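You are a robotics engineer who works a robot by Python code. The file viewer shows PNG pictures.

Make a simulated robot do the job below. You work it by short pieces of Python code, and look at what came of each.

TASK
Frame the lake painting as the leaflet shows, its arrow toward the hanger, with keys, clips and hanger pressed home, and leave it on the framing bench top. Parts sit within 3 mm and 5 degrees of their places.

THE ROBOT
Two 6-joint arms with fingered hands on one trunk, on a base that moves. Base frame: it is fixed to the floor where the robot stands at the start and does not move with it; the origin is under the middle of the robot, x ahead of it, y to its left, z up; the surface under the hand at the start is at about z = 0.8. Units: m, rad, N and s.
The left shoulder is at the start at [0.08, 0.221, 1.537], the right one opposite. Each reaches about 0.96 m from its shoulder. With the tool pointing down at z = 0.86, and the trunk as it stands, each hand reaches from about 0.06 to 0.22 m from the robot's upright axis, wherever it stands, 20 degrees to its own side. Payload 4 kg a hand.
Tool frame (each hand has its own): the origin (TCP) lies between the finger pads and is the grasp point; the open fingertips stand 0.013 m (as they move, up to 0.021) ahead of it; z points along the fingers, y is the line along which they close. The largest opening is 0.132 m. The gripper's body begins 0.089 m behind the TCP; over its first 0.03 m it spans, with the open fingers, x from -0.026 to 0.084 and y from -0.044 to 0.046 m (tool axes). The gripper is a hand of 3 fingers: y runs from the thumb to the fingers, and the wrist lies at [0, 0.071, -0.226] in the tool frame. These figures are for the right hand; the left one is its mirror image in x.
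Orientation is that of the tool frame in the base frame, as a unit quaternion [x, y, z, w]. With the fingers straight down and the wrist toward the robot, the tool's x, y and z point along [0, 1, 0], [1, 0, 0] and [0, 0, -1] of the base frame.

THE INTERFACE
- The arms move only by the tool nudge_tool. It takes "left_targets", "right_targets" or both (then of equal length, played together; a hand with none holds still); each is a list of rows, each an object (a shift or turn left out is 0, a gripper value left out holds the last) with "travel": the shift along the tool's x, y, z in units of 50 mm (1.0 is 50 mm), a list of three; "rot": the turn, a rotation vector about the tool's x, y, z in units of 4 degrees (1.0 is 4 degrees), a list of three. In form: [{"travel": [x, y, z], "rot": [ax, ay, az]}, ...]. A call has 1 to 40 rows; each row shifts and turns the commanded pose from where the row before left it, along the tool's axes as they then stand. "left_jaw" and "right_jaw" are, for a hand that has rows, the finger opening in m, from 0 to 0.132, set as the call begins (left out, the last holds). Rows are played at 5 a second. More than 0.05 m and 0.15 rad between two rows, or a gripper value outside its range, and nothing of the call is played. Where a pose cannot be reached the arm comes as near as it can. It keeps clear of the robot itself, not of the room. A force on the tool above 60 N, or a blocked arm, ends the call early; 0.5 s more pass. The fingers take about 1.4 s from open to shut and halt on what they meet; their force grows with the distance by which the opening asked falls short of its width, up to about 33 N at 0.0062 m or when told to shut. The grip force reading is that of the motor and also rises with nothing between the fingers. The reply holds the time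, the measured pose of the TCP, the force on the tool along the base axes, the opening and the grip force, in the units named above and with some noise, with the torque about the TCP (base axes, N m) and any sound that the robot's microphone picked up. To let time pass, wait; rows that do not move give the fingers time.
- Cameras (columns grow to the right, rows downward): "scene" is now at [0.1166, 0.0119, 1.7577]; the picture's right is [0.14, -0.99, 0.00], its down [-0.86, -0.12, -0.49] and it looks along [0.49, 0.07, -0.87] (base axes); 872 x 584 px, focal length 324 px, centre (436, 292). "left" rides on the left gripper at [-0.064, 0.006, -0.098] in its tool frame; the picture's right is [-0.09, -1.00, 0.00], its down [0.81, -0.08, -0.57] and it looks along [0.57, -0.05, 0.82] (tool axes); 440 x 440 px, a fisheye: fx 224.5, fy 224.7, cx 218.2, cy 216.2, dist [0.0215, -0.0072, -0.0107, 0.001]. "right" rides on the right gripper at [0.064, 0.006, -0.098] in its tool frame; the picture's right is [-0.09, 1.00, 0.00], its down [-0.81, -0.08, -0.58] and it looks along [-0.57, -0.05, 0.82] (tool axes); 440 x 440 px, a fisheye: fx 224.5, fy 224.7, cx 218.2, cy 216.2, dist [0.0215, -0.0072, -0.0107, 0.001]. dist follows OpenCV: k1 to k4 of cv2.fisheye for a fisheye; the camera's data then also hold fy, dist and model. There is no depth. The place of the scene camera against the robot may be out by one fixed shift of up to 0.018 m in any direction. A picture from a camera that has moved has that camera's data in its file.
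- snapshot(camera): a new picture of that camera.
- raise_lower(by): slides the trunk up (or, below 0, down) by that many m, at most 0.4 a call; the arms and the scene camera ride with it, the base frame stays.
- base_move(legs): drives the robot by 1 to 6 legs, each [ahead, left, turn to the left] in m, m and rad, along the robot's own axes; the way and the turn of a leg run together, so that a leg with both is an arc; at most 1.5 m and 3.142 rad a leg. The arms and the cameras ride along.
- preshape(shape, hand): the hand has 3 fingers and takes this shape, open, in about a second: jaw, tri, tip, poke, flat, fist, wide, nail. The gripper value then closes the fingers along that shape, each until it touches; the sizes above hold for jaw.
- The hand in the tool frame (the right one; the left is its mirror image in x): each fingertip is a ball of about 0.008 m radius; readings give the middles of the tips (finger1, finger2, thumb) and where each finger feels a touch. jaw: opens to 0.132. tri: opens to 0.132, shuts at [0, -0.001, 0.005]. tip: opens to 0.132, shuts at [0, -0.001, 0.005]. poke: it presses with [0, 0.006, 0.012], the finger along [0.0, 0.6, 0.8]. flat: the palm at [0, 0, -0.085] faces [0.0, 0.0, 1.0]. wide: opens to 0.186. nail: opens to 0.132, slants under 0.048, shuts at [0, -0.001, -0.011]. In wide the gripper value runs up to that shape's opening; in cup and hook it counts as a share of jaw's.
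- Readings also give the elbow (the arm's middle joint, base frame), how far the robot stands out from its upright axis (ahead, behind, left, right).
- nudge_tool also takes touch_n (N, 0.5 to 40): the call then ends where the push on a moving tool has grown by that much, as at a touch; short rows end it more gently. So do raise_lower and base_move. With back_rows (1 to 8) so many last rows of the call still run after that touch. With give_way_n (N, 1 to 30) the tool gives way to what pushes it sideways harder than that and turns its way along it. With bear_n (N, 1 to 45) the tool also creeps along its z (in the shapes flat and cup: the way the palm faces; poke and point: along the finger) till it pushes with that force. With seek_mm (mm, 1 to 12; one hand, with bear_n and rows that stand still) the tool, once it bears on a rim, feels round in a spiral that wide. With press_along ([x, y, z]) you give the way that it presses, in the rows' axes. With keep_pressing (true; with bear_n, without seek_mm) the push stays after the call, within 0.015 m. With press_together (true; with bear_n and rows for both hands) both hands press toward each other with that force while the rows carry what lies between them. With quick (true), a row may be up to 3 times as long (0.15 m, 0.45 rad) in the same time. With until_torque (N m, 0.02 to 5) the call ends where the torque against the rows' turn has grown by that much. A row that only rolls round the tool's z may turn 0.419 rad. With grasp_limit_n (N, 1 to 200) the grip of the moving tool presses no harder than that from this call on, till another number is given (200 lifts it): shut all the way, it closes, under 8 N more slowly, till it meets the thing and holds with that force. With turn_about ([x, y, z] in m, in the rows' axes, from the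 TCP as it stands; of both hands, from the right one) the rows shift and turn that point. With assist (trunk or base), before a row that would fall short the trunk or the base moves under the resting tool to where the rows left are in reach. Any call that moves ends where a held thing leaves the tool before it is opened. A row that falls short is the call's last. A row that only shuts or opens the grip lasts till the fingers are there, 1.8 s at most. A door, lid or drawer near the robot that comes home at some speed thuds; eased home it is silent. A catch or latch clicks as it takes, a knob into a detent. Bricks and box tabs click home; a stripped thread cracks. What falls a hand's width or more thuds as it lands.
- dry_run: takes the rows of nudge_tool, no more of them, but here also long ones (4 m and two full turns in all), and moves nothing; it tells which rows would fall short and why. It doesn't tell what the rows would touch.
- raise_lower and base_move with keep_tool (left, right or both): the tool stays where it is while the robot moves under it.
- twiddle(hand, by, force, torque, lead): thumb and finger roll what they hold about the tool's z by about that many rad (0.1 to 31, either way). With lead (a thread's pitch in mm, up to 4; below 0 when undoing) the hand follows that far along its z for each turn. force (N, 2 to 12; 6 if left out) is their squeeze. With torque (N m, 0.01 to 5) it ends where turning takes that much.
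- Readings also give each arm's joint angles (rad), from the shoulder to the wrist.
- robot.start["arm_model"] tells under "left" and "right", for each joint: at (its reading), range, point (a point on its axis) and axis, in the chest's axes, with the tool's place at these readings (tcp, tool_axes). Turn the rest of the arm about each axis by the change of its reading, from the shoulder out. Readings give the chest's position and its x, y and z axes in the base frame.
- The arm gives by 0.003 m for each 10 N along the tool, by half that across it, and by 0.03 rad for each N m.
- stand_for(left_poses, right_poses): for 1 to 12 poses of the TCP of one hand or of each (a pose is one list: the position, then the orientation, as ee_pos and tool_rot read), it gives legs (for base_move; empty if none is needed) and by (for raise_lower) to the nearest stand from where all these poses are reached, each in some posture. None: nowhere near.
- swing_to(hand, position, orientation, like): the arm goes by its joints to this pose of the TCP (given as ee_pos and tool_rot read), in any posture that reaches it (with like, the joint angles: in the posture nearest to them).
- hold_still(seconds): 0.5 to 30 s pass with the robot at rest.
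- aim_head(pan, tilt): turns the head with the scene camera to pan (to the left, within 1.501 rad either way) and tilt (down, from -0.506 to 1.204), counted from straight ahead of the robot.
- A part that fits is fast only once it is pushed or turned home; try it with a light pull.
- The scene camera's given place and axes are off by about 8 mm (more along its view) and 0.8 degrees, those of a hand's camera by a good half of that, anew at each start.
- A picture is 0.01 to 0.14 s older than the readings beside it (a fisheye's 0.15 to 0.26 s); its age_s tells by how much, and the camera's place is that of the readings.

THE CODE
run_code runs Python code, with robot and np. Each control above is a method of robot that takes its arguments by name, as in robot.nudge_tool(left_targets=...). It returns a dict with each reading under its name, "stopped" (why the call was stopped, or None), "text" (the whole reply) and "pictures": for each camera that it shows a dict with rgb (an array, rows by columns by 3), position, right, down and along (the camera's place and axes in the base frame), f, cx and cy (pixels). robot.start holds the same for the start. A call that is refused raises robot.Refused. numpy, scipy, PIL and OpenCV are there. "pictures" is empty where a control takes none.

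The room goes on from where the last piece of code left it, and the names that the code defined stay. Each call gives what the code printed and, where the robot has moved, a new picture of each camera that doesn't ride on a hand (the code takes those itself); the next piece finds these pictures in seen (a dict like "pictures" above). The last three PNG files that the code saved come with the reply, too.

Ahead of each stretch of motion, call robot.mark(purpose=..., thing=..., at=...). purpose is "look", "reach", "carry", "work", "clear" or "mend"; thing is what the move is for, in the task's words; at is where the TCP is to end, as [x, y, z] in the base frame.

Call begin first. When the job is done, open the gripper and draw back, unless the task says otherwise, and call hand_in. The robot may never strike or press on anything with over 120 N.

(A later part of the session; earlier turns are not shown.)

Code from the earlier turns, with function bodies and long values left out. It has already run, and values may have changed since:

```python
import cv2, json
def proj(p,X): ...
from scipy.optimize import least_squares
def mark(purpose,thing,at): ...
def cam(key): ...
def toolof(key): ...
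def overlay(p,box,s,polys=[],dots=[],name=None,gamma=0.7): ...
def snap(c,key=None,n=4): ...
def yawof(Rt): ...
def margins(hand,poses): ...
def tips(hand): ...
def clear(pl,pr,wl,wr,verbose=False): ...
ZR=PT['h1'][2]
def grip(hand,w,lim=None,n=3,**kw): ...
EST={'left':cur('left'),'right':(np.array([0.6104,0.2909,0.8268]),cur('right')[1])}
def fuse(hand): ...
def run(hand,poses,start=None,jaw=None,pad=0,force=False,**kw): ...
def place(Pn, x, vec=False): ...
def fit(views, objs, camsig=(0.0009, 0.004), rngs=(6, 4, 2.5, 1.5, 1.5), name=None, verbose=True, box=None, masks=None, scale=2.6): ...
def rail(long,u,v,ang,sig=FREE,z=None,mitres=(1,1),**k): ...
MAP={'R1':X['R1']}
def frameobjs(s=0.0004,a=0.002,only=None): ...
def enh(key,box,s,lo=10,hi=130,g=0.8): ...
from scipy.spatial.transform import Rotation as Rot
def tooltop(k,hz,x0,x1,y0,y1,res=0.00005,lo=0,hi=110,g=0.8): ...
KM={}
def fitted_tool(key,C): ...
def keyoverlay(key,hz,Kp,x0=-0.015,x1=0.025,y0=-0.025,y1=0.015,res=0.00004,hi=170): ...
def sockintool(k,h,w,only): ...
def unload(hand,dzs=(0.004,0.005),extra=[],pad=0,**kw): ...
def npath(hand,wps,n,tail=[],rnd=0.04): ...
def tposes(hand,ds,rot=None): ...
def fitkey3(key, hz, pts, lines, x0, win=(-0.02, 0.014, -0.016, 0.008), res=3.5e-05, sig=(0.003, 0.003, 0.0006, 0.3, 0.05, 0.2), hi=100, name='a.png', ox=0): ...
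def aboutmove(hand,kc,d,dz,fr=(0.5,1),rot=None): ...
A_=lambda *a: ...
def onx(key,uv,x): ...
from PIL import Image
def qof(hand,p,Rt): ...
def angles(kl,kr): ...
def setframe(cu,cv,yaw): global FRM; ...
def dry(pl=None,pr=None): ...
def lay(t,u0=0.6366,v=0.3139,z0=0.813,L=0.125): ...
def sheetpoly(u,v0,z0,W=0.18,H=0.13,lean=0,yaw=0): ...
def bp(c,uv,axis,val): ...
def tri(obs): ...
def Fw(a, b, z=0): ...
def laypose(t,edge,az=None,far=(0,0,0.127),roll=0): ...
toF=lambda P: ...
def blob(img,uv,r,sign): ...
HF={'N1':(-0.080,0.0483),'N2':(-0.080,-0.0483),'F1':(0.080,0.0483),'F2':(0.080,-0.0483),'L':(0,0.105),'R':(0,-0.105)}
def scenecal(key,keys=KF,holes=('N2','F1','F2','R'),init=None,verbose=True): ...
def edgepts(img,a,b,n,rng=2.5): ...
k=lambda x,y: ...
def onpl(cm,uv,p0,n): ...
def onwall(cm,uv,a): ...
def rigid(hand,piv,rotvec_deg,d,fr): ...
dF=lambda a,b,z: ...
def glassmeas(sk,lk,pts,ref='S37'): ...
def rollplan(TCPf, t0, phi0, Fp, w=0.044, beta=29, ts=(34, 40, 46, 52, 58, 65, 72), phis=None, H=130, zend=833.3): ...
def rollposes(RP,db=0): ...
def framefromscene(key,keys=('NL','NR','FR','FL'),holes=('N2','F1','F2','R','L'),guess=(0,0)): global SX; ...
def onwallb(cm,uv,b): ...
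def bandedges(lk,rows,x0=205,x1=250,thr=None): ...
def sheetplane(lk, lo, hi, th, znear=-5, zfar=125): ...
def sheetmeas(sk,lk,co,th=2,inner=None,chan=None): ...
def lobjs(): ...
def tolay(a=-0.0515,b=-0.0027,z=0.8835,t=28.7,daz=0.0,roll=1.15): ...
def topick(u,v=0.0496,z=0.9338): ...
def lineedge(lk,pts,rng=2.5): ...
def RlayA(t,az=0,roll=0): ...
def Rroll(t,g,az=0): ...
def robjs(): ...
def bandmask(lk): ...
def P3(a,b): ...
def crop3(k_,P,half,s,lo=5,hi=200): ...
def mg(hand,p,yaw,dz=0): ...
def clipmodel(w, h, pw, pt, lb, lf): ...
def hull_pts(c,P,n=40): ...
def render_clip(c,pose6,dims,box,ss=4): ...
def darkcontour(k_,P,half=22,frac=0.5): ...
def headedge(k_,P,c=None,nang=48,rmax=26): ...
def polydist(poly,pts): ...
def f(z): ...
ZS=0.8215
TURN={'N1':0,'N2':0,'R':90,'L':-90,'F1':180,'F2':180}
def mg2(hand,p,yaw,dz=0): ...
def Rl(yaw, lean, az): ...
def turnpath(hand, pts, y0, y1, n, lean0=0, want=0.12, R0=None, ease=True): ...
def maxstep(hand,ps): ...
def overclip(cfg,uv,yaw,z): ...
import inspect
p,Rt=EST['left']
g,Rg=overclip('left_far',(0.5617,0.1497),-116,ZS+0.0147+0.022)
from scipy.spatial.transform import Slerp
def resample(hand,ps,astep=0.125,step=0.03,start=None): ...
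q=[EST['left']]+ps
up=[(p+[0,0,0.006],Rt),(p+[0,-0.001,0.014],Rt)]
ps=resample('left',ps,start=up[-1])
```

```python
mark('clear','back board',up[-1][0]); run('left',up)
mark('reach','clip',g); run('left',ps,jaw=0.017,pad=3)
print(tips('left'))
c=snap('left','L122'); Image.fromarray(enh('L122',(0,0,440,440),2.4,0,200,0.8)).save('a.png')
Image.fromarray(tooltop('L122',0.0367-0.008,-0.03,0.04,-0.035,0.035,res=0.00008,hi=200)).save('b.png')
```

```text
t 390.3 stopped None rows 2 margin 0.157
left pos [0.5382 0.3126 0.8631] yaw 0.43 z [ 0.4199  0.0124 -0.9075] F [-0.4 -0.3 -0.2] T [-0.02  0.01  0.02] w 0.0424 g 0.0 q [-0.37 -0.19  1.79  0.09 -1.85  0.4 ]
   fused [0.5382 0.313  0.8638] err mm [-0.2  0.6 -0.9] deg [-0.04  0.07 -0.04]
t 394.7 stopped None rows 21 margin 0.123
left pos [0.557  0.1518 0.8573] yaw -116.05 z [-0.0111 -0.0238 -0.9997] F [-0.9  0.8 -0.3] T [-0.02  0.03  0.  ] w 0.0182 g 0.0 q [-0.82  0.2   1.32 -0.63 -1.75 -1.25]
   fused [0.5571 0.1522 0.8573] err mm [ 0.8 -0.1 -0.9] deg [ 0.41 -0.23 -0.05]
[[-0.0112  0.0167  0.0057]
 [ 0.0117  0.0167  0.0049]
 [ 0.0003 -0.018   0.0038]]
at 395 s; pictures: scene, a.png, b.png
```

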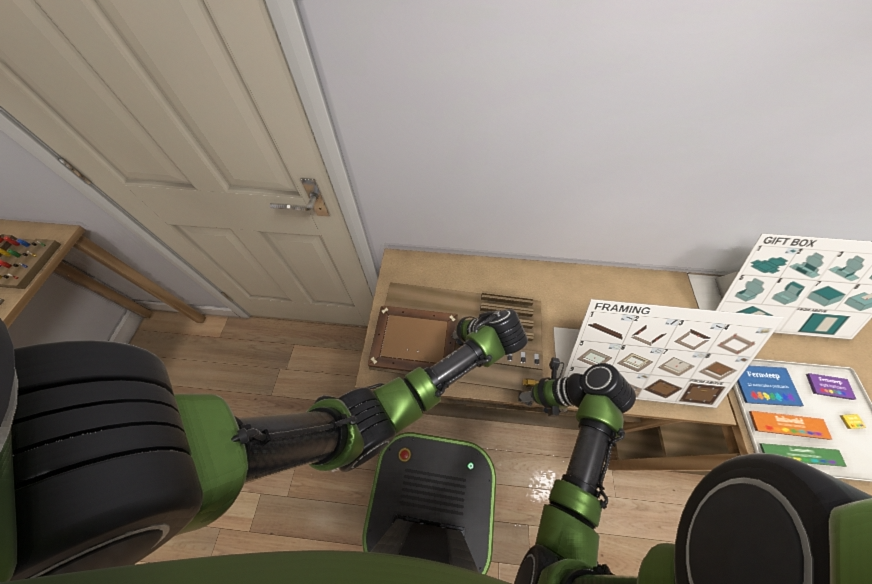

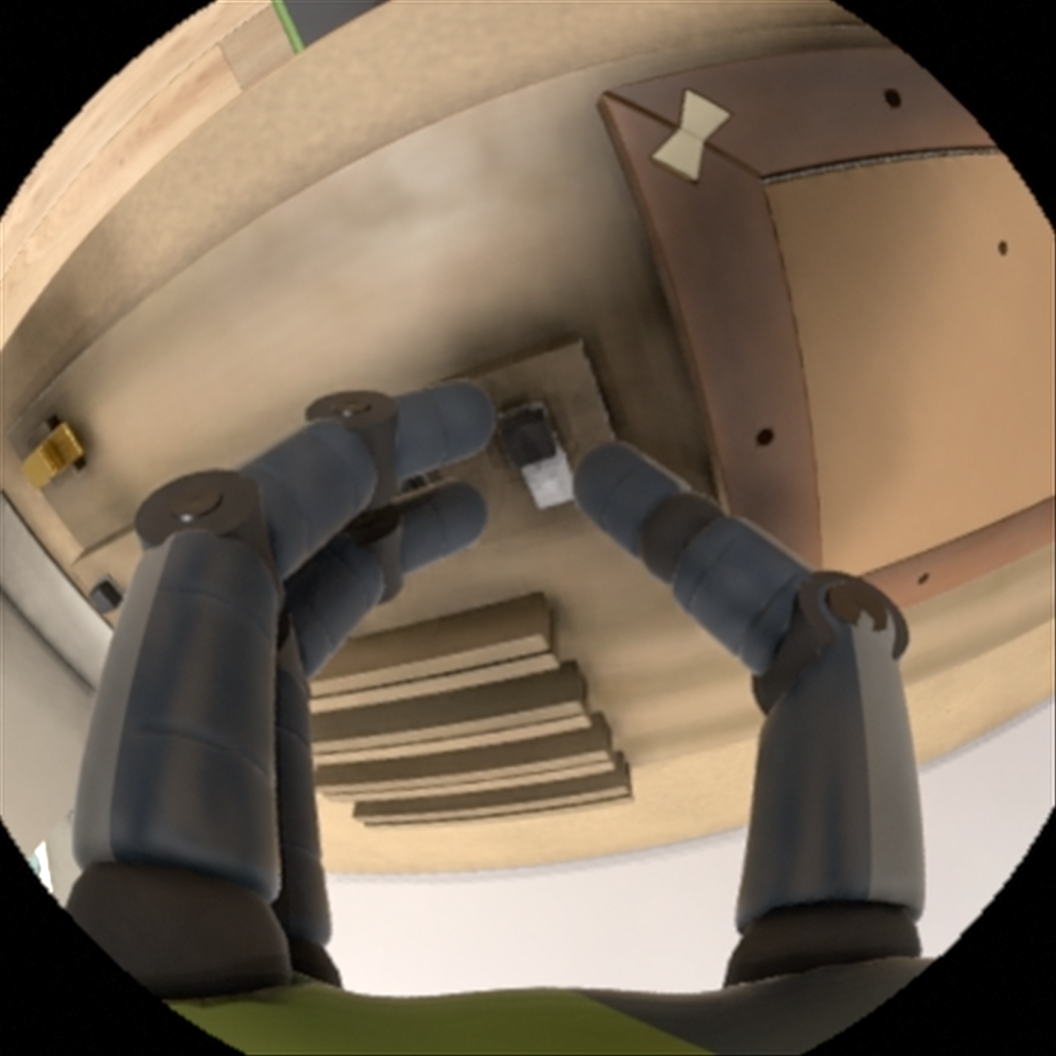

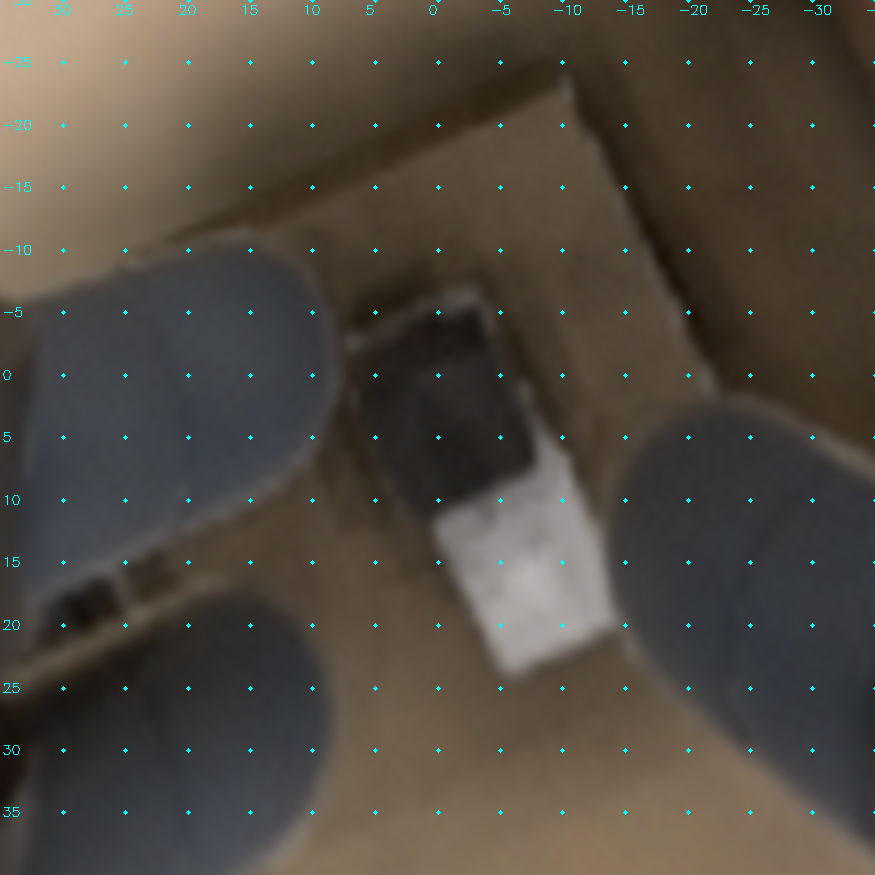

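```python
print(MAP.keys(), FRM)
Image.fromarray(enh('L122',(190,150,260,225),14,0,200,0.7)).save('a.png')
```

```text
dict_keys(['R1', 'R2', 'R3', 'R4']) [0.5791 0.3151 1.1   ]
at 395 s; pictures: a.png
```

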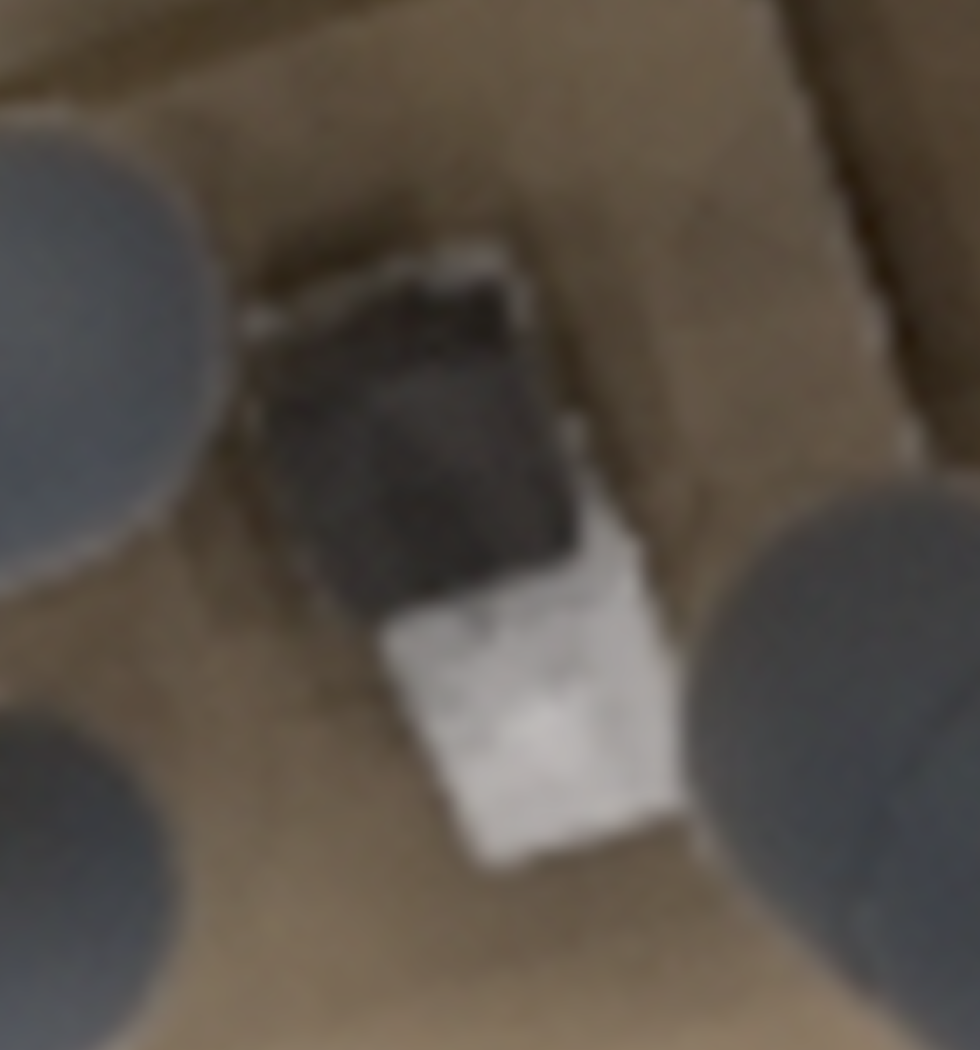

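```python
def cliprender(c,x,dims,box,ss=4):
    # returns coverage of head (top, sides) and plate in the pixel box
    w,h,pw,pt,lb,lf=dims; hd,pl=clipmodel(*dims); x0,y0,x1,y1=box
    def cov(P):
        uv=hull_pts(c,place(P,x)); Y,X=np.mgrid[y0:y1,x0:x1]; d=polydist(uv,np.c_[X.ravel(),Y.ravel()].astype(float)).reshape(X.shape); return d
    return cov(hd),cov(pl),cov(hd[4:])
from scipy.special import erf
def clipfit(key,x0,dims,free=(0,1,3),fd=(),mask=None,half=34,c=None,name=None,sigd=0.001,blur=0.9,verbose=True,prior=None):
    c=c or cam(key); x0=np.array(x0,float); dims=np.array(dims,float)
    uv=proj(c,place(np.array([[0.008,0,0.003]]),x0))[0]; box=(int(uv[0]-half),int(uv[1]-half),int(uv[0]+half),int(uv[1]+half))
    img=c['rgb'].astype(float)[box[1]:box[3],box[0]:box[2]]; M=(mask if mask is not None else np.zeros((440,440),bool))[box[1]:box[3],box[0]:box[2]]
    Y,X=np.mgrid[box[1]:box[3],box[0]:box[2]]; Xn=(X-uv[0])/half; Yn=(Y-uv[1])/half
    def un(z):
        x=x0.copy(); x[list(free)]+=z[:len(free)]; d=dims.copy(); d[list(fd)]+=z[len(free):]; return x,d
    z=np.zeros(len(free)+len(fd))
    for b_,band in((2.0,6),(1.3,4),(blur,3),(blur,3)):
        x,d=un(z); dh,dp,dt=cliprender(c,x,d,box); sel=(np.minimum(dh,dp)<band)&~M
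        def model(z):
            x,d=un(z); dh,dp,dt=cliprender(c,x,d,box); A=lambda d:0.5-0.5*erf(d/(b_*2**0.5)); ah,ap,at=A(dh),A(dp),A(dt); ap=ap*(1-ah); ab=1-ah-ap
            B=np.stack([ah,at,ap,ap*Xn,ap*Yn,ab,ab*Xn,ab*Yn,ab*Xn*Yn,ab*Xn**2,ab*Yn**2],-1)
            co=np.linalg.lstsq(B[sel],img[sel],rcond=None)[0]; return B@co
        def f(z):
            r=(model(z)-img)[sel].ravel()/8; r=np.sign(r)*np.sqrt(2*np.log1p(0.5*r*r)+1e-18)*0.4
            ex=[z[len(free):]/sigd]
            if prior is not None: ex.append(z[:len(free)]/np.array(prior))
            return np.concatenate([r]+ex)
        sol=least_squares(f,z,x_scale=np.r_[[1e-3 if i<3 else 0.05 for i in free],[1e-3]*len(fd)],max_nfev=30); z=sol.x
    x,d=un(z)
    if verbose: print(key,'clip',x[:3].round(4),'ypr',np.degrees(x[3:]).round(1),'dims',(d*1e3).round(2),'cost %.1f'%sol.cost)
    if name:
        hd,pl=clipmodel(*d); a=overlay(c,box,10,polys=[hull_pts(c,place(hd,x)),proj(c,place(hd[4:],x)),proj(c,place(pl[4:],x))]); b=overlay(c,box,10)
        Image.fromarray(np.hstack([a,b])).save(name)
    return x,d
def ballmask(key,hand,r=0.0088,T=None):
    tp,Rt=toolof(key); c=cam(key); Y,X=np.mgrid[:440,:440]; m=np.zeros((440,440),bool)
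    for t in (T if T is not None else tips(hand)):
        for back in np.arange(0,0.03,0.002):
            P=tp+Rt@(t+back*np.array([0,0.62*np.sign(t[1]),-0.78])); uv=proj(c,P); D=np.linalg.norm(P-c['position']); m|=np.hypot(X-uv[0],Y-uv[1])<c['f']*r/D*1.03+0.8
    return m
CD=np.array([11.5,8,11.5,1.2,6,24])*1e-3
m=ballmask('L122','left')
x,d=clipfit('L122',[0.5617,0.1497,ZS,0,0,0],CD,free=(0,1,3),fd=(0,1,2,4,5),mask=m,name='a.png')
tp,Rt=toolof('L122'); print(tp,(Rt.T@(x[:3]-tp)*1e3).round(2))
im=cam('L122')['rgb'].copy(); im[m]=im[m]//2+np.array([60,0,0],np.uint8); Image.fromarray(cv2.resize(im[120:280,120:320],None,fx=5,fy=5,interpolation=cv2.INTER_NEAREST)).save('b.png')
```

```text
L122 clip [0.5605 0.1506 0.8215] ypr [1.2 0.  0. ] dims [11.39  8.89 12.21  1.2   6.83 23.82] cost 85.4
[0.5571 0.1526 0.8574] [ 3.95 -0.66 35.9 ]
at 395 s; pictures: a.png, b.png
```

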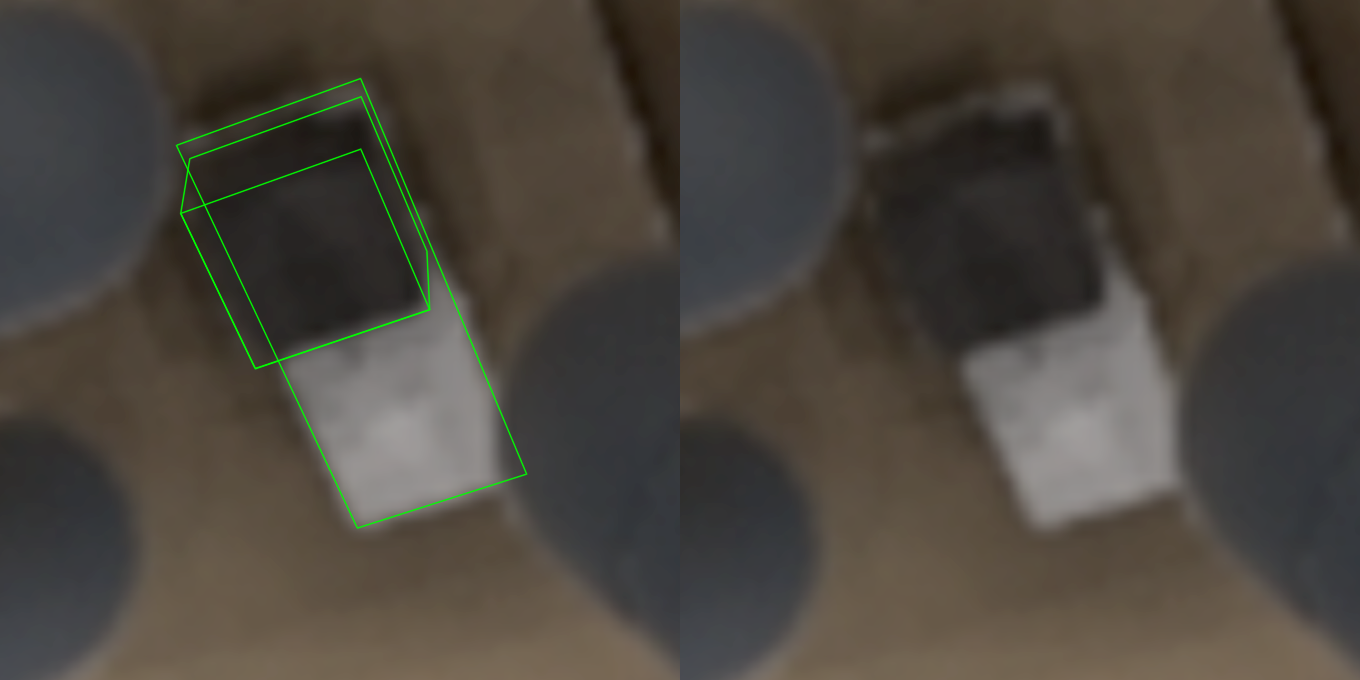

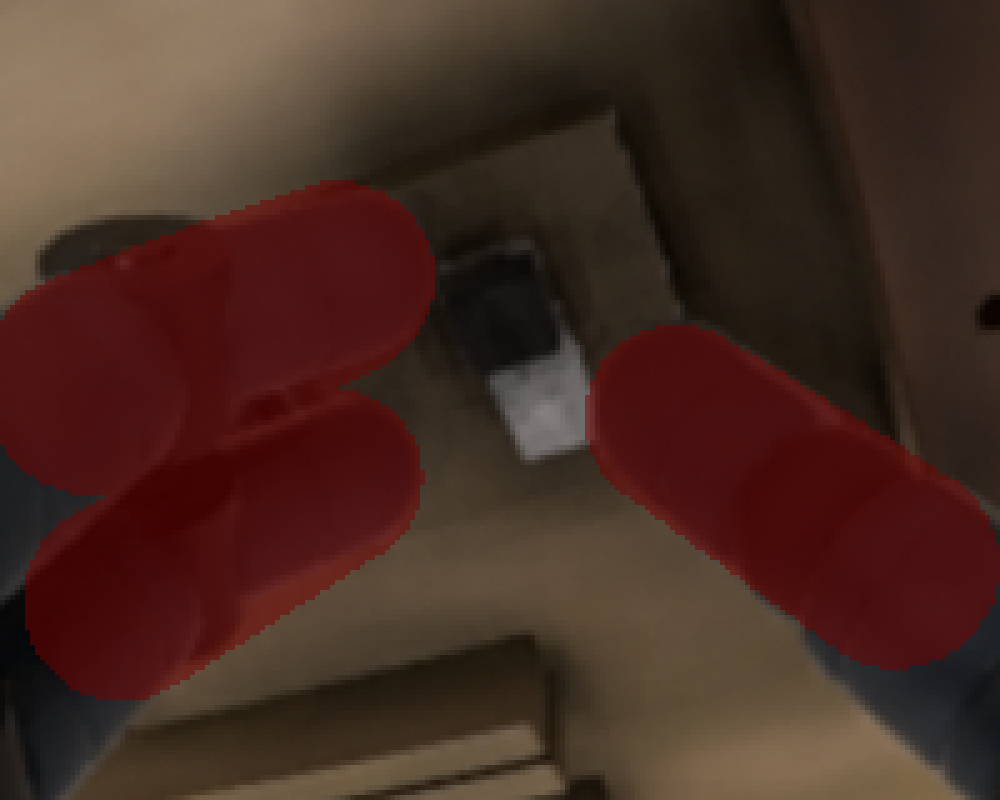

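```python
CD=np.array([11.3,8.8,12.0,1.0,6.3,24])*1e-3
x,d=clipfit('L122',x,CD,free=(0,1,3),mask=m)
tp,Rt=toolof('L122'); p,Re=EST['left']; off=p-tp; print(off)
g,Rg=overclip('left_far',x[:2]+off[:2],-116.3+np.degrees(x[3])*0.5,ZS+0.0147+0.0015)
ps=[((p+g)/2*[0,0,1]+g*[1,1,0],Rg),(g+[0,0,0.004],Rg),(g,Rg)]
mark('reach','clip',g); run('left',ps,pad=3)
snap('left','L123'); m=ballmask('L123','left')
x,d=clipfit('L123',x,CD,free=(0,1,3),mask=m,name='a.png')
tp,Rt=toolof('L123'); print(tp,(Rt.T@(x[:3]+[0,0,0.008]-tp)*1e3).round(2))
```

```text
L122 clip [0.5605 0.1507 0.8215] ypr [0.6 0.  0. ] dims [11.3  8.8 12.   1.   6.3 24. ] cost 86.8
[-0.0003 -0.0004  0.0002]
t 395.9 stopped None rows 6 margin 0.292
left pos [0.5547 0.1528 0.8377] yaw -116.07 z [-0.0184 -0.0342 -0.9992] F [0.1 0.2 0.5] T [ 0.01 -0.   -0.02] w 0.0182 g 0.0 q [-0.81  0.2   1.25 -0.62 -1.7  -1.22]
   fused [0.5548 0.1534 0.8379] err mm [-0.1  0.5  0.2] deg [-0.13  0.18 -0.03]
L123 clip [0.5606 0.1508 0.8215] ypr [0.5 0.  0. ] dims [11.3  8.8 12.   1.   6.3 24. ] cost 92.3
[0.5548 0.154  0.8381] [6.66 0.   8.57]
at 396 s; pictures: scene, a.png
```

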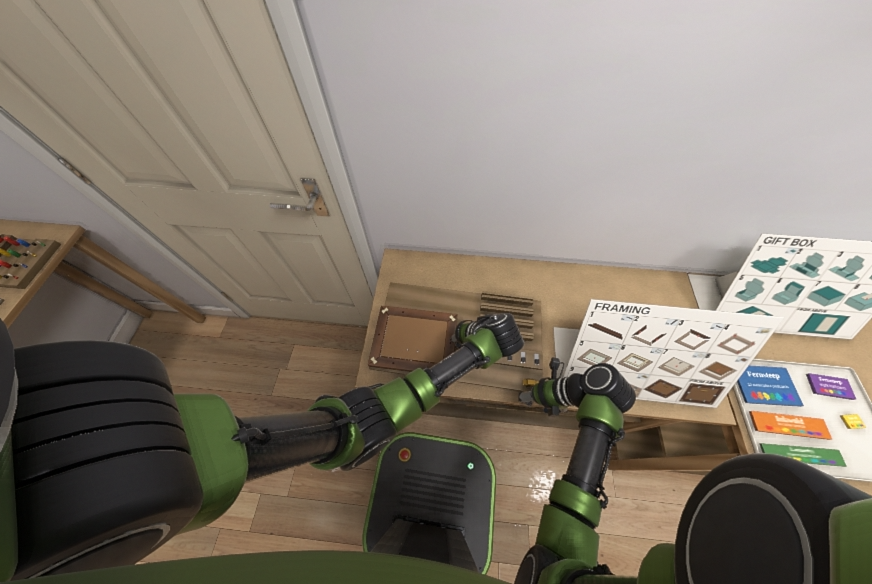

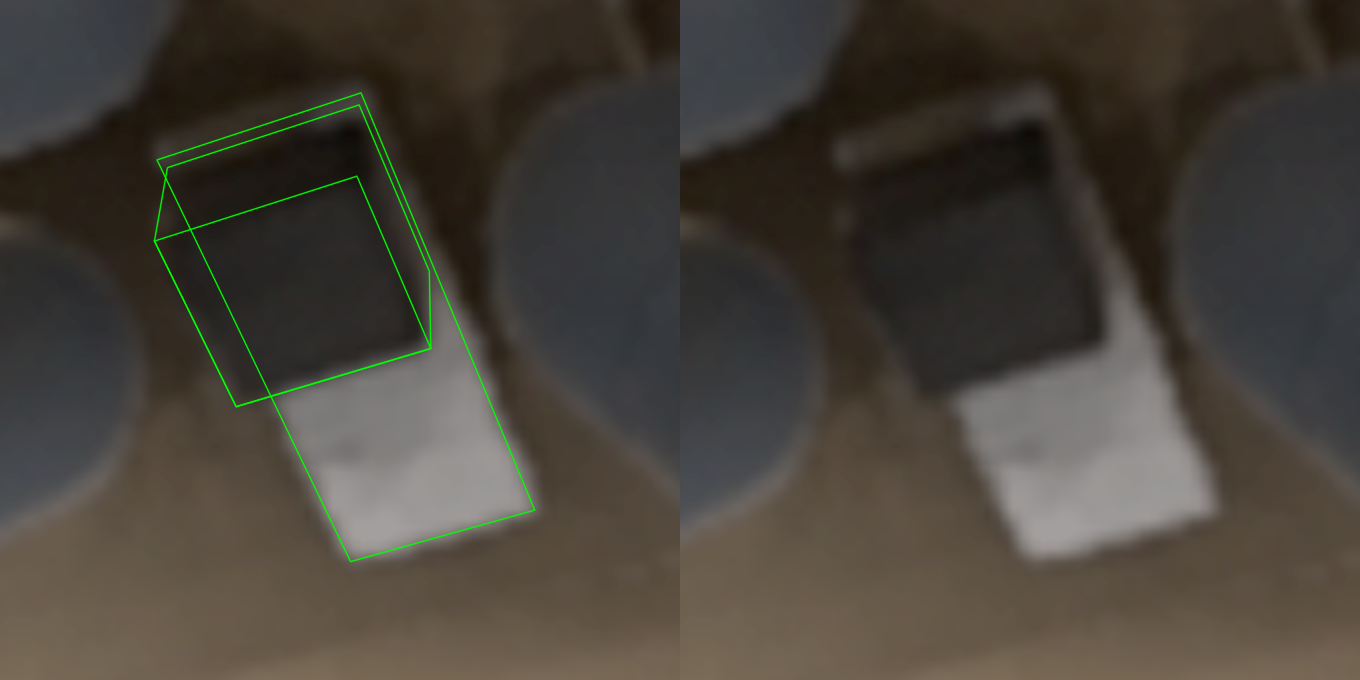

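```python
x2,d2=clipfit('L123',x,np.array([10,9,12,1,6,24])*1e-3,free=(0,1,3),fd=(0,1,2,4,5),mask=m,name='b.png')
print((Rt.T@(x2[:3]+[0,0,0.008]-tp)*1e3).round(2))
mark('reach','clip',g-[0,0,0.0015])
r=run('left',[EST['left']]*4,bear_n=2)
```

```text
L123 clip [0.5607 0.1509 0.8215] ypr [0. 0. 0.] dims [10.84  8.95 12.16  1.    7.41 23.95] cost 85.1
[ 6.68 -0.18  8.57]
t 397.1 stopped None rows 4 margin 0.319
  | left_touch: [-, -, [0.0031, -0.0196, 0.0137]]
left pos [0.554  0.1526 0.8346] yaw -116.07 z [-0.0184 -0.0342 -0.9992] F [0.2 0.8 2.7] T [ 0.06  0.01 -0.02] w 0.0184 g 0.1 q [-0.81  0.21  1.24 -0.62 -1.69 -1.21]
   fused [0.5546 0.1526 0.8348] err mm [-0.3 -0.4 -2.9] deg [-0.06  0.03  0.03]
at 397 s; pictures: scene, b.png
```

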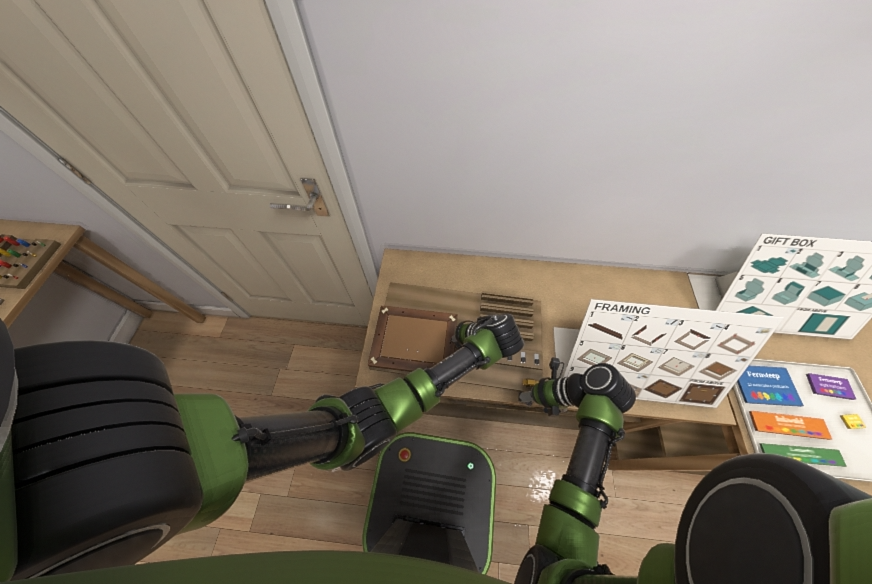

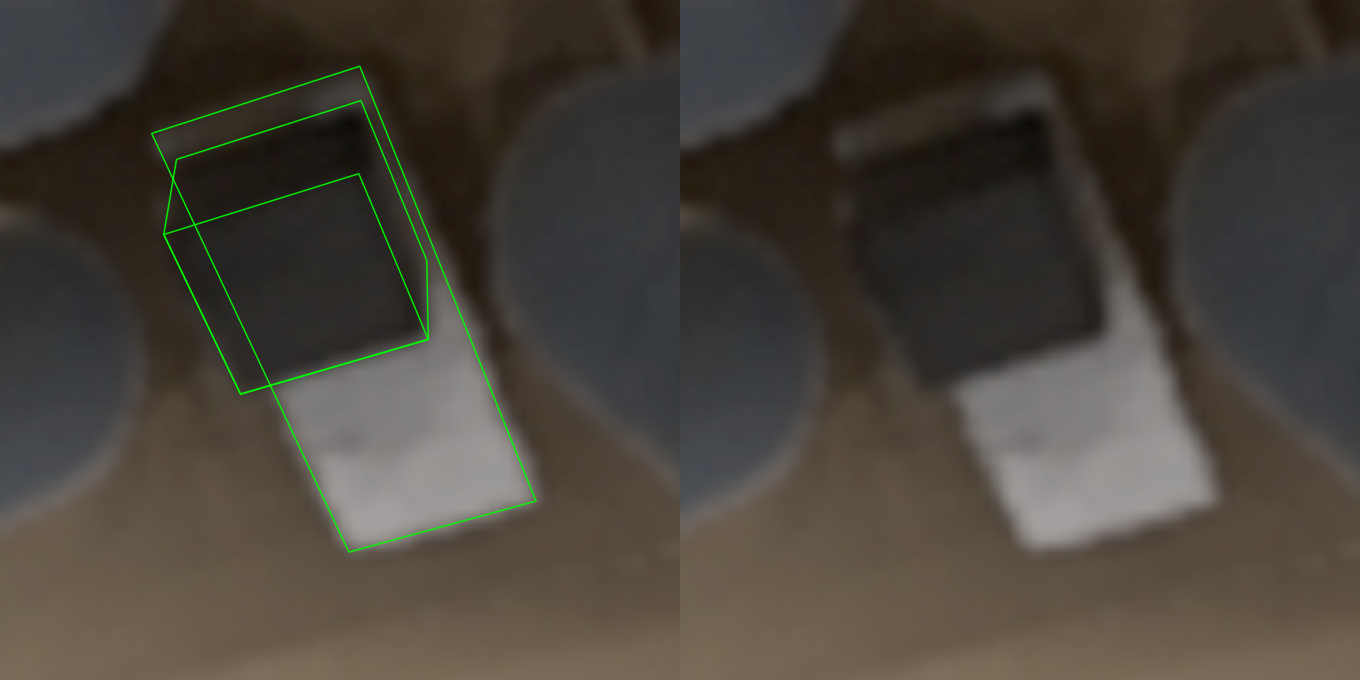

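```python
mark('reach','clip',EST['left'][0])
r=grip('left',0.0,lim=7,n=3,bear_n=1)
snap('left','L124'); m=ballmask('L124','left')
CD=np.array([10.6,8.8,12.1,1.0,7.2,24])*1e-3; ZS=0.8207
x[2]=ZS
x,d=clipfit('L124',x,CD,free=(0,1,3),mask=m,name='a.png')
tp,Rt=toolof('L124'); print(tp,(Rt.T@(x[:3]+[0,0,0.008]-tp)*1e3).round(2))
```

```text
t 400.0 stopped None
  | left_touch: [-, [0.0098, 0.0069, 0.005], [0.0024, -0.0049, 0.0058]]
left pos [0.5539 0.1511 0.8331] yaw -116.07 z [-0.0184 -0.0342 -0.9992] F [-0.4  0.9  2.9] T [-0.   -0.01  0.02] w 0.005 g 6.6 q [-0.81  0.21  1.24 -0.62 -1.69 -1.21]
   tips [[-0.0113, 0.003, 0.0031], [0.0124, 0.0116, 0.0049], [0.0006, -0.0097, 0.0031]]
L124 clip [0.5613 0.1495 0.8207] ypr [3.6 0.  0. ] dims [10.6  8.8 12.1  1.   7.2 24. ] cost 19.3
[0.5554 0.1523 0.8345] [ 6.62 -0.32  5.82]
at 400 s; pictures: scene, a.png
```

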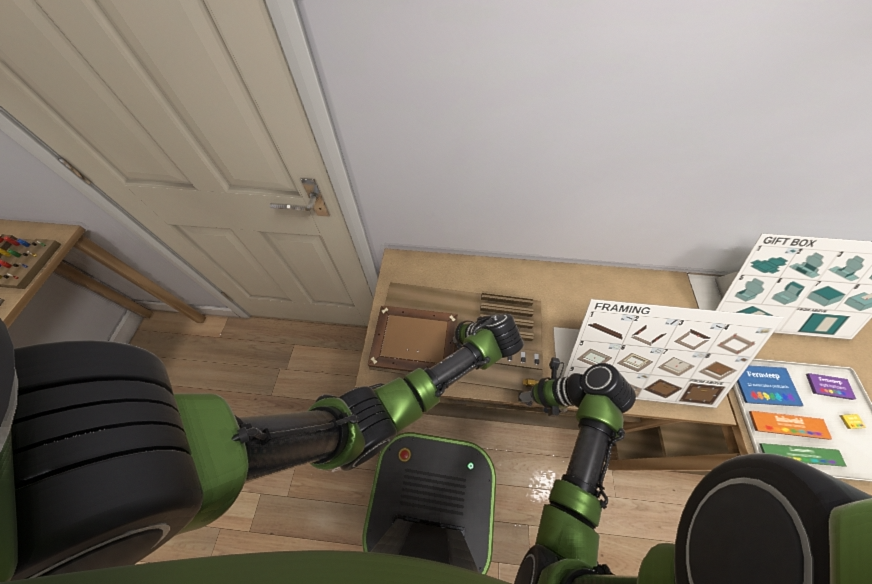

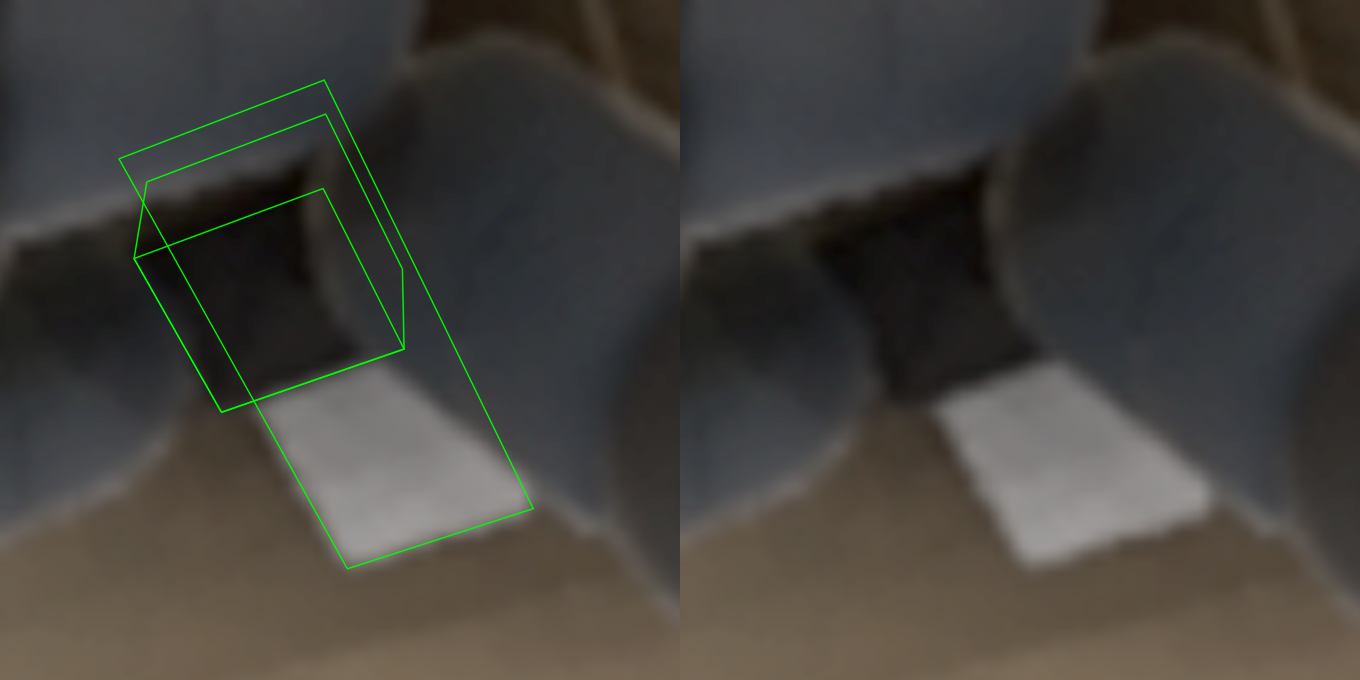

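```python
EST['left']=fuse('left'); p,Rt=EST['left']; print(p); Rg=Rt
XC0=(Rt.T@(x[:3]-tp),x.copy(),tp.copy(),Rt.copy())
mark('carry','clip',p+[0,0,0.022])
r=run('left',[(p+[0,0,h],Rt) for h in (0.003,0.008,0.015,0.022)],pad=3)
print(tips('left'))
snap('left','L125'); m=ballmask('L125','left')
Image.fromarray(np.hstack([enh('L124',(170,160,280,260),6,0,200,0.7),enh('L125',(170,160,280,260),6,0,200,0.7)])).save('a.png')
```

```text
[0.5547 0.1517 0.8338]
t 402.0 stopped None rows 7 margin 0.272
  | left_touch: [-, [0.0091, 0.0064, 0.0044], [0.003, -0.0034, 0.0032]]
left pos [0.5544 0.1515 0.856 ] yaw -116.07 z [-0.0184 -0.0342 -0.9992] F [ 0.3 -0.6 -0.3] T [ 0.03  0.01 -0.01] w 0.0048 g 6.9 q [-0.81  0.19  1.32 -0.62 -1.74 -1.25]
   fused [0.5547 0.1527 0.8563] err mm [0.  1.  0.5] deg [-0.02  0.03  0.02]
[[-0.0113  0.003   0.0031]
 [ 0.0124  0.0116  0.0049]
 [ 0.0006 -0.0097  0.0031]]
at 402 s; pictures: scene, a.png
```

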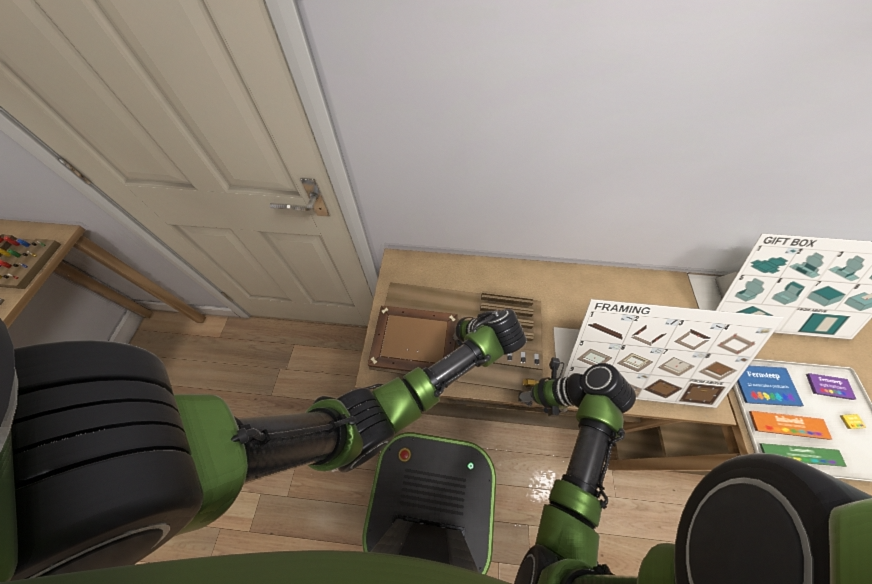

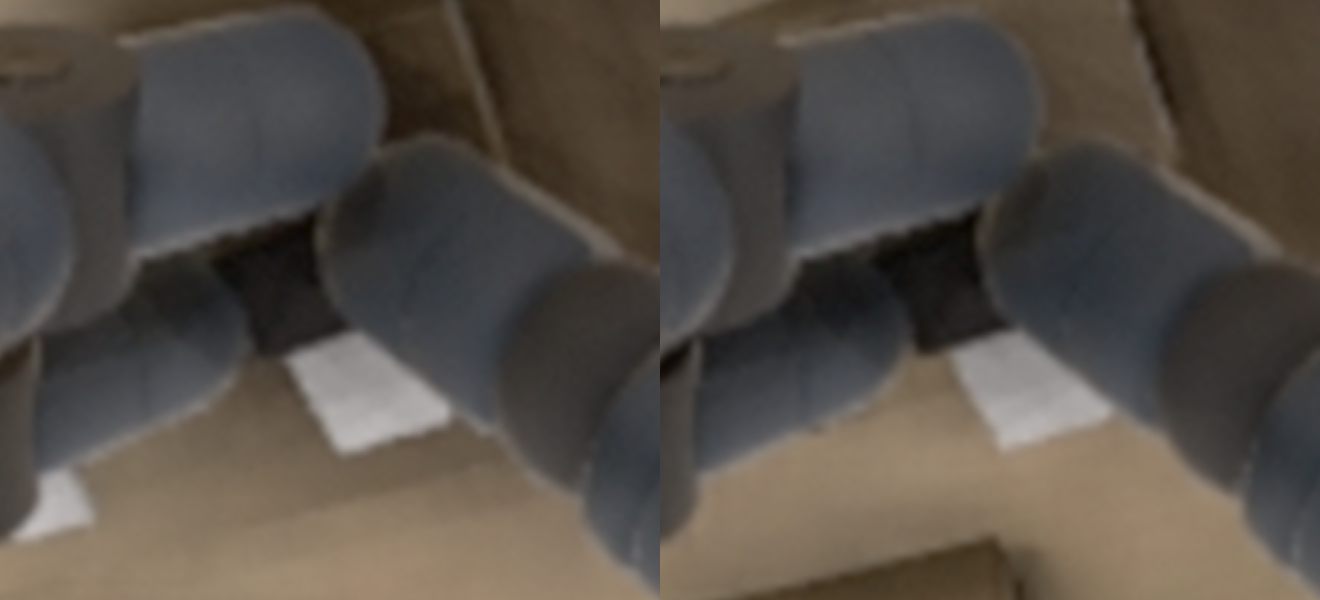

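```python
def x2T(x): return np.array(x[:3]),Rot.from_euler('xyz',[x[4],x[5],x[3]]).as_matrix()
def T2x(p,R_): e=Rot.from_matrix(R_).as_euler('xyz'); return np.r_[p,e[2],e[0],e[1]]
def intoolT(key,x):
    tp,Rt=toolof(key); p,R_=x2T(x); return Rt.T@(p-tp),Rt.T@R_
def fromtoolT(key,T):
    tp,Rt=toolof(key); return T2x(tp+Rt@T[0],Rt@T[1])
T0=intoolT('L124',x); print(T0[0])
for free,pr in (((0,1,3),None),((0,1,2,3),None),((0,1,2,3,4,5),[0.001,0.001,0.001,0.1,0.05,0.05])):
    xg=fromtoolT('L125',T0); x1,_=clipfit('L125',xg,CD,free=free,mask=m,prior=pr,name='a.png'); print('   d',((x1-xg)[:3]*1e3).round(2),np.degrees((x1-xg)[3:]).round(1))
    x0_,_=clipfit('L124',x,CD,free=free,mask=ballmask('L124','left'),prior=pr); print('   d(before)',((x0_-x)[:3]*1e3).round(2),np.degrees((x0_-x)[3:]).round(1))
```

```text
[ 0.0066 -0.0006  0.0138]
L125 clip [0.5605 0.1514 0.8428] ypr [ 4.  -0.   0.1] dims [10.6  8.8 12.1  1.   7.2 24. ] cost 14.7
   d [-0.38  0.28  0.  ] [0.4 0.  0. ]
L124 clip [0.5613 0.1495 0.8207] ypr [3.6 0.  0. ] dims [10.6  8.8 12.1  1.   7.2 24. ] cost 19.3
   d(before) [-0.  0.  0.] [-0.  0.  0.]
L125 clip [0.5606 0.1514 0.8428] ypr [ 4.  -0.   0.1] dims [10.6  8.8 12.1  1.   7.2 24. ] cost 14.7
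   d [-0.33  0.26 -0.08] [0.4 0.  0. ]
L124 clip [0.5617 0.1494 0.8202] ypr [3.4 0.  0. ] dims [10.6  8.8 12.1  1.   7.2 24. ] cost 19.1
   d(before) [ 0.35 -0.1  -0.49] [-0.1  0.   0. ]
L125 clip [0.5607 0.1513 0.8427] ypr [4.1 3.  0. ] dims [10.6  8.8 12.1  1.   7.2 24. ] cost 13.2
   d [-0.24  0.15 -0.14] [ 0.5  3.  -0. ]
L124 clip [0.5613 0.1492 0.8208] ypr [4.3 3.1 0.1] dims [10.6  8.8 12.1  1.   7.2 24. ] cost 17.4
   d(before) [-0.03 -0.28  0.11] [0.7 3.1 0.1]
at 402 s; pictures: a.png
```

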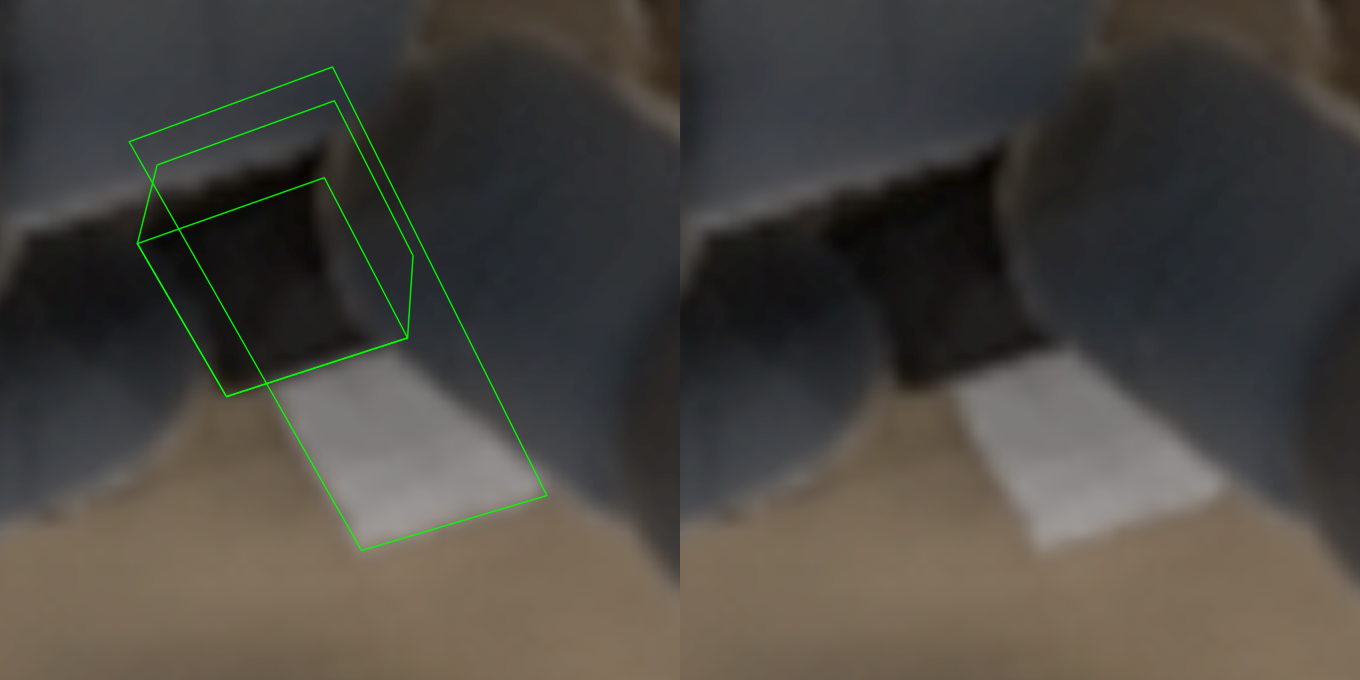

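```python
xg=fromtoolT('L125',T0); x1,_=clipfit('L125',xg,CD,free=(0,1,3),mask=m,verbose=False); TC={'left':intoolT('L125',x1)}
print(HF,TURN,TC['left'][0])
def clipgoal(hand,hole,h,uv=None,level=1.0):
    pc,Rc=TC[hand]; yaw=FRM[2]+TURN[hole[0]]
    Rw=Rot.from_euler('z',yaw,degrees=True).as_matrix(); Rt=Rw@Rc.T
    P=Fw(*HF[hole],ZR+h) if uv is None else np.r_[uv[:2],ZR+h]
    return P-Rt@pc,Rt
g,Rg=clipgoal('left','F1',0.020); print(g,yawof(Rg),Rg[:,2])
p,Rt=EST['left']
ps=turnpath('left',[p,p+[0.003,0.008,0.012],(0.60,0.25,0.875),g+[-0.006,-0.012,0.008],g],yawof(Rt),yawof(Rg),26)
ps[-1]=(g,Rg); ps=resample('left',ps,0.135); print(len(ps),margins('left',ps),maxstep('left',ps)); print(dry(ps)); clear(ps,[EST['right']]*len(ps),0.01,0.028)
```

```text
{'N1': (-0.08, 0.0483), 'N2': (-0.08, -0.0483), 'F1': (0.08, 0.0483), 'F2': (0.08, -0.0483), 'L': (0, 0.105), 'R': (0, -0.105)} {'N1': 0, 'N2': 0, 'R': 90, 'L': -90, 'F1': 180, 'F2': 180} [ 0.0062 -0.0007  0.0138]
Traceback (most recent call last):
  File "code323", line 9, in <module>
    g,Rg=clipgoal('left','F1',0.020); print(g,yawof(Rg),Rg[:,2])
         ~~~~~~~~^^^^^^^^^^^^^^^^^^^
  File "code323", line 5, in clipgoal
    pc,Rc=TC[hand]; yaw=FRM[2]+TURN[hole[0]]
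                               ~~~~^^^^^^^^^
KeyError: 'F'
at 402 s; pictures: none, as the robot has not moved
```

```python
def clipgoal(hand,hole,h,uv=None):
    pc,Rc=TC[hand]; yaw=FRM[2]+TURN[hole]
    Rw=Rot.from_euler('z',yaw,degrees=True).as_matrix(); Rt=Rw@Rc.T
    P=Fw(*HF[hole],ZR+h) if uv is None else np.r_[uv[:2],ZR+h]
    return P-Rt@pc,Rt
g,Rg=clipgoal('left','F1',0.020); print(g,yawof(Rg),Rg[:,2])
p,Rt=EST['left']
ps=turnpath('left',[p,p+[0.003,0.008,0.012],(0.60,0.25,0.875),g+[-0.006,-0.012,0.008],g],yawof(Rt),yawof(Rg),26)
ps[-1]=(g,Rg); ps=resample('left',ps,0.135); print(len(ps),margins('left',ps),maxstep('left',ps)); print(dry(ps)); clear(ps,[EST['right']]*len(ps),0.01,0.028)
```

```text
[0.6636 0.3621 0.8577] 61.22247327831801 [ 0.0211  0.0322 -0.9993]
lean [ 0.  1.  4.  6.  9. 12. 15. 17. 19. 21. 22. 23. 23. 24. 24. 24. 23. 22. 21. 19. 17. 15. 12.  8.  5.  2.  0.]
24 (0.123, 0.11) (0.134, np.float64(0.012))
every row is in reach
clear: arms 0.077 sheetsL 0.031 sheetsR 0.095 leaflet 0.071 lowL 0.844 lowR 0.850
at 402 s; pictures: scene
```

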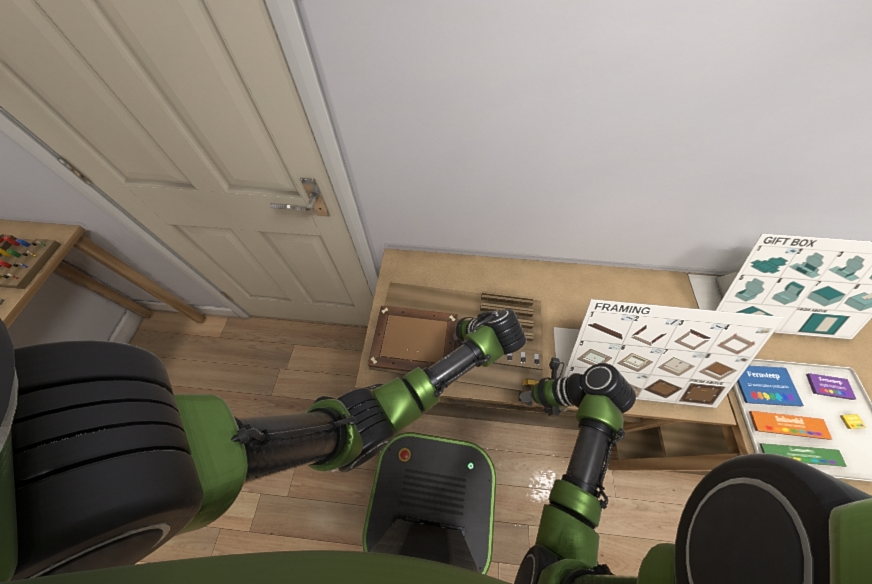

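```python
mark('carry','clip',g); run('left',ps,pad=3)
snap('left','L126'); m=ballmask('L126','left')
xg=fromtoolT('L126',TC['left']); x1,_=clipfit('L126',xg,CD,free=(0,1,3),mask=m); print('   d',((x1-xg)[:3]*1e3).round(2),np.degrees((x1-xg)[3:]).round(1))
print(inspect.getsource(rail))
def fobjs(s=0.0003,a=0.001,only=None):
    o=frameobjs(s,a,only)
    for v in o.values(): v['segs']=[sg for sg in v['segs'] if sg[0]!='inner']
    return o
X_,C_,E_=fit(['L126'],fobjs(),camsig=(0.002,0.003),masks={'L126':KM('L126',x1[:3]+dF(-0.012,0,0),24)},name='a.png')
```

```text
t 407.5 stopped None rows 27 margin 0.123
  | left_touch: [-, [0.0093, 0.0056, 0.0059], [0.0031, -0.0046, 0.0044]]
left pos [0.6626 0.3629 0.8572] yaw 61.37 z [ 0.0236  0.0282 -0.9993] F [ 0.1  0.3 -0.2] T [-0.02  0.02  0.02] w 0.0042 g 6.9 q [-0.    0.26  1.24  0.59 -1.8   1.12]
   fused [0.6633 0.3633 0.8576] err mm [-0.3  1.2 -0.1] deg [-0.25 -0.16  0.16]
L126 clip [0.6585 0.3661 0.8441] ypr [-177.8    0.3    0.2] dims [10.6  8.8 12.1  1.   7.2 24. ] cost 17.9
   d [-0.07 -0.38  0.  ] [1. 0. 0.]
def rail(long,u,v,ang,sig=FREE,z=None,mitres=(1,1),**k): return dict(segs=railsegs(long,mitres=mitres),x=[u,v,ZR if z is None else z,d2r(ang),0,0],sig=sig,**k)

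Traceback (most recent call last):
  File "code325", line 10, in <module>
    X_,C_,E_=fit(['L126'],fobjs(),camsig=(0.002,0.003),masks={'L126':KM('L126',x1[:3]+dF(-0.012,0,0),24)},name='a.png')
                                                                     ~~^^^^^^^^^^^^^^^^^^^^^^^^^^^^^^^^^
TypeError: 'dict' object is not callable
at 408 s; pictures: scene
```

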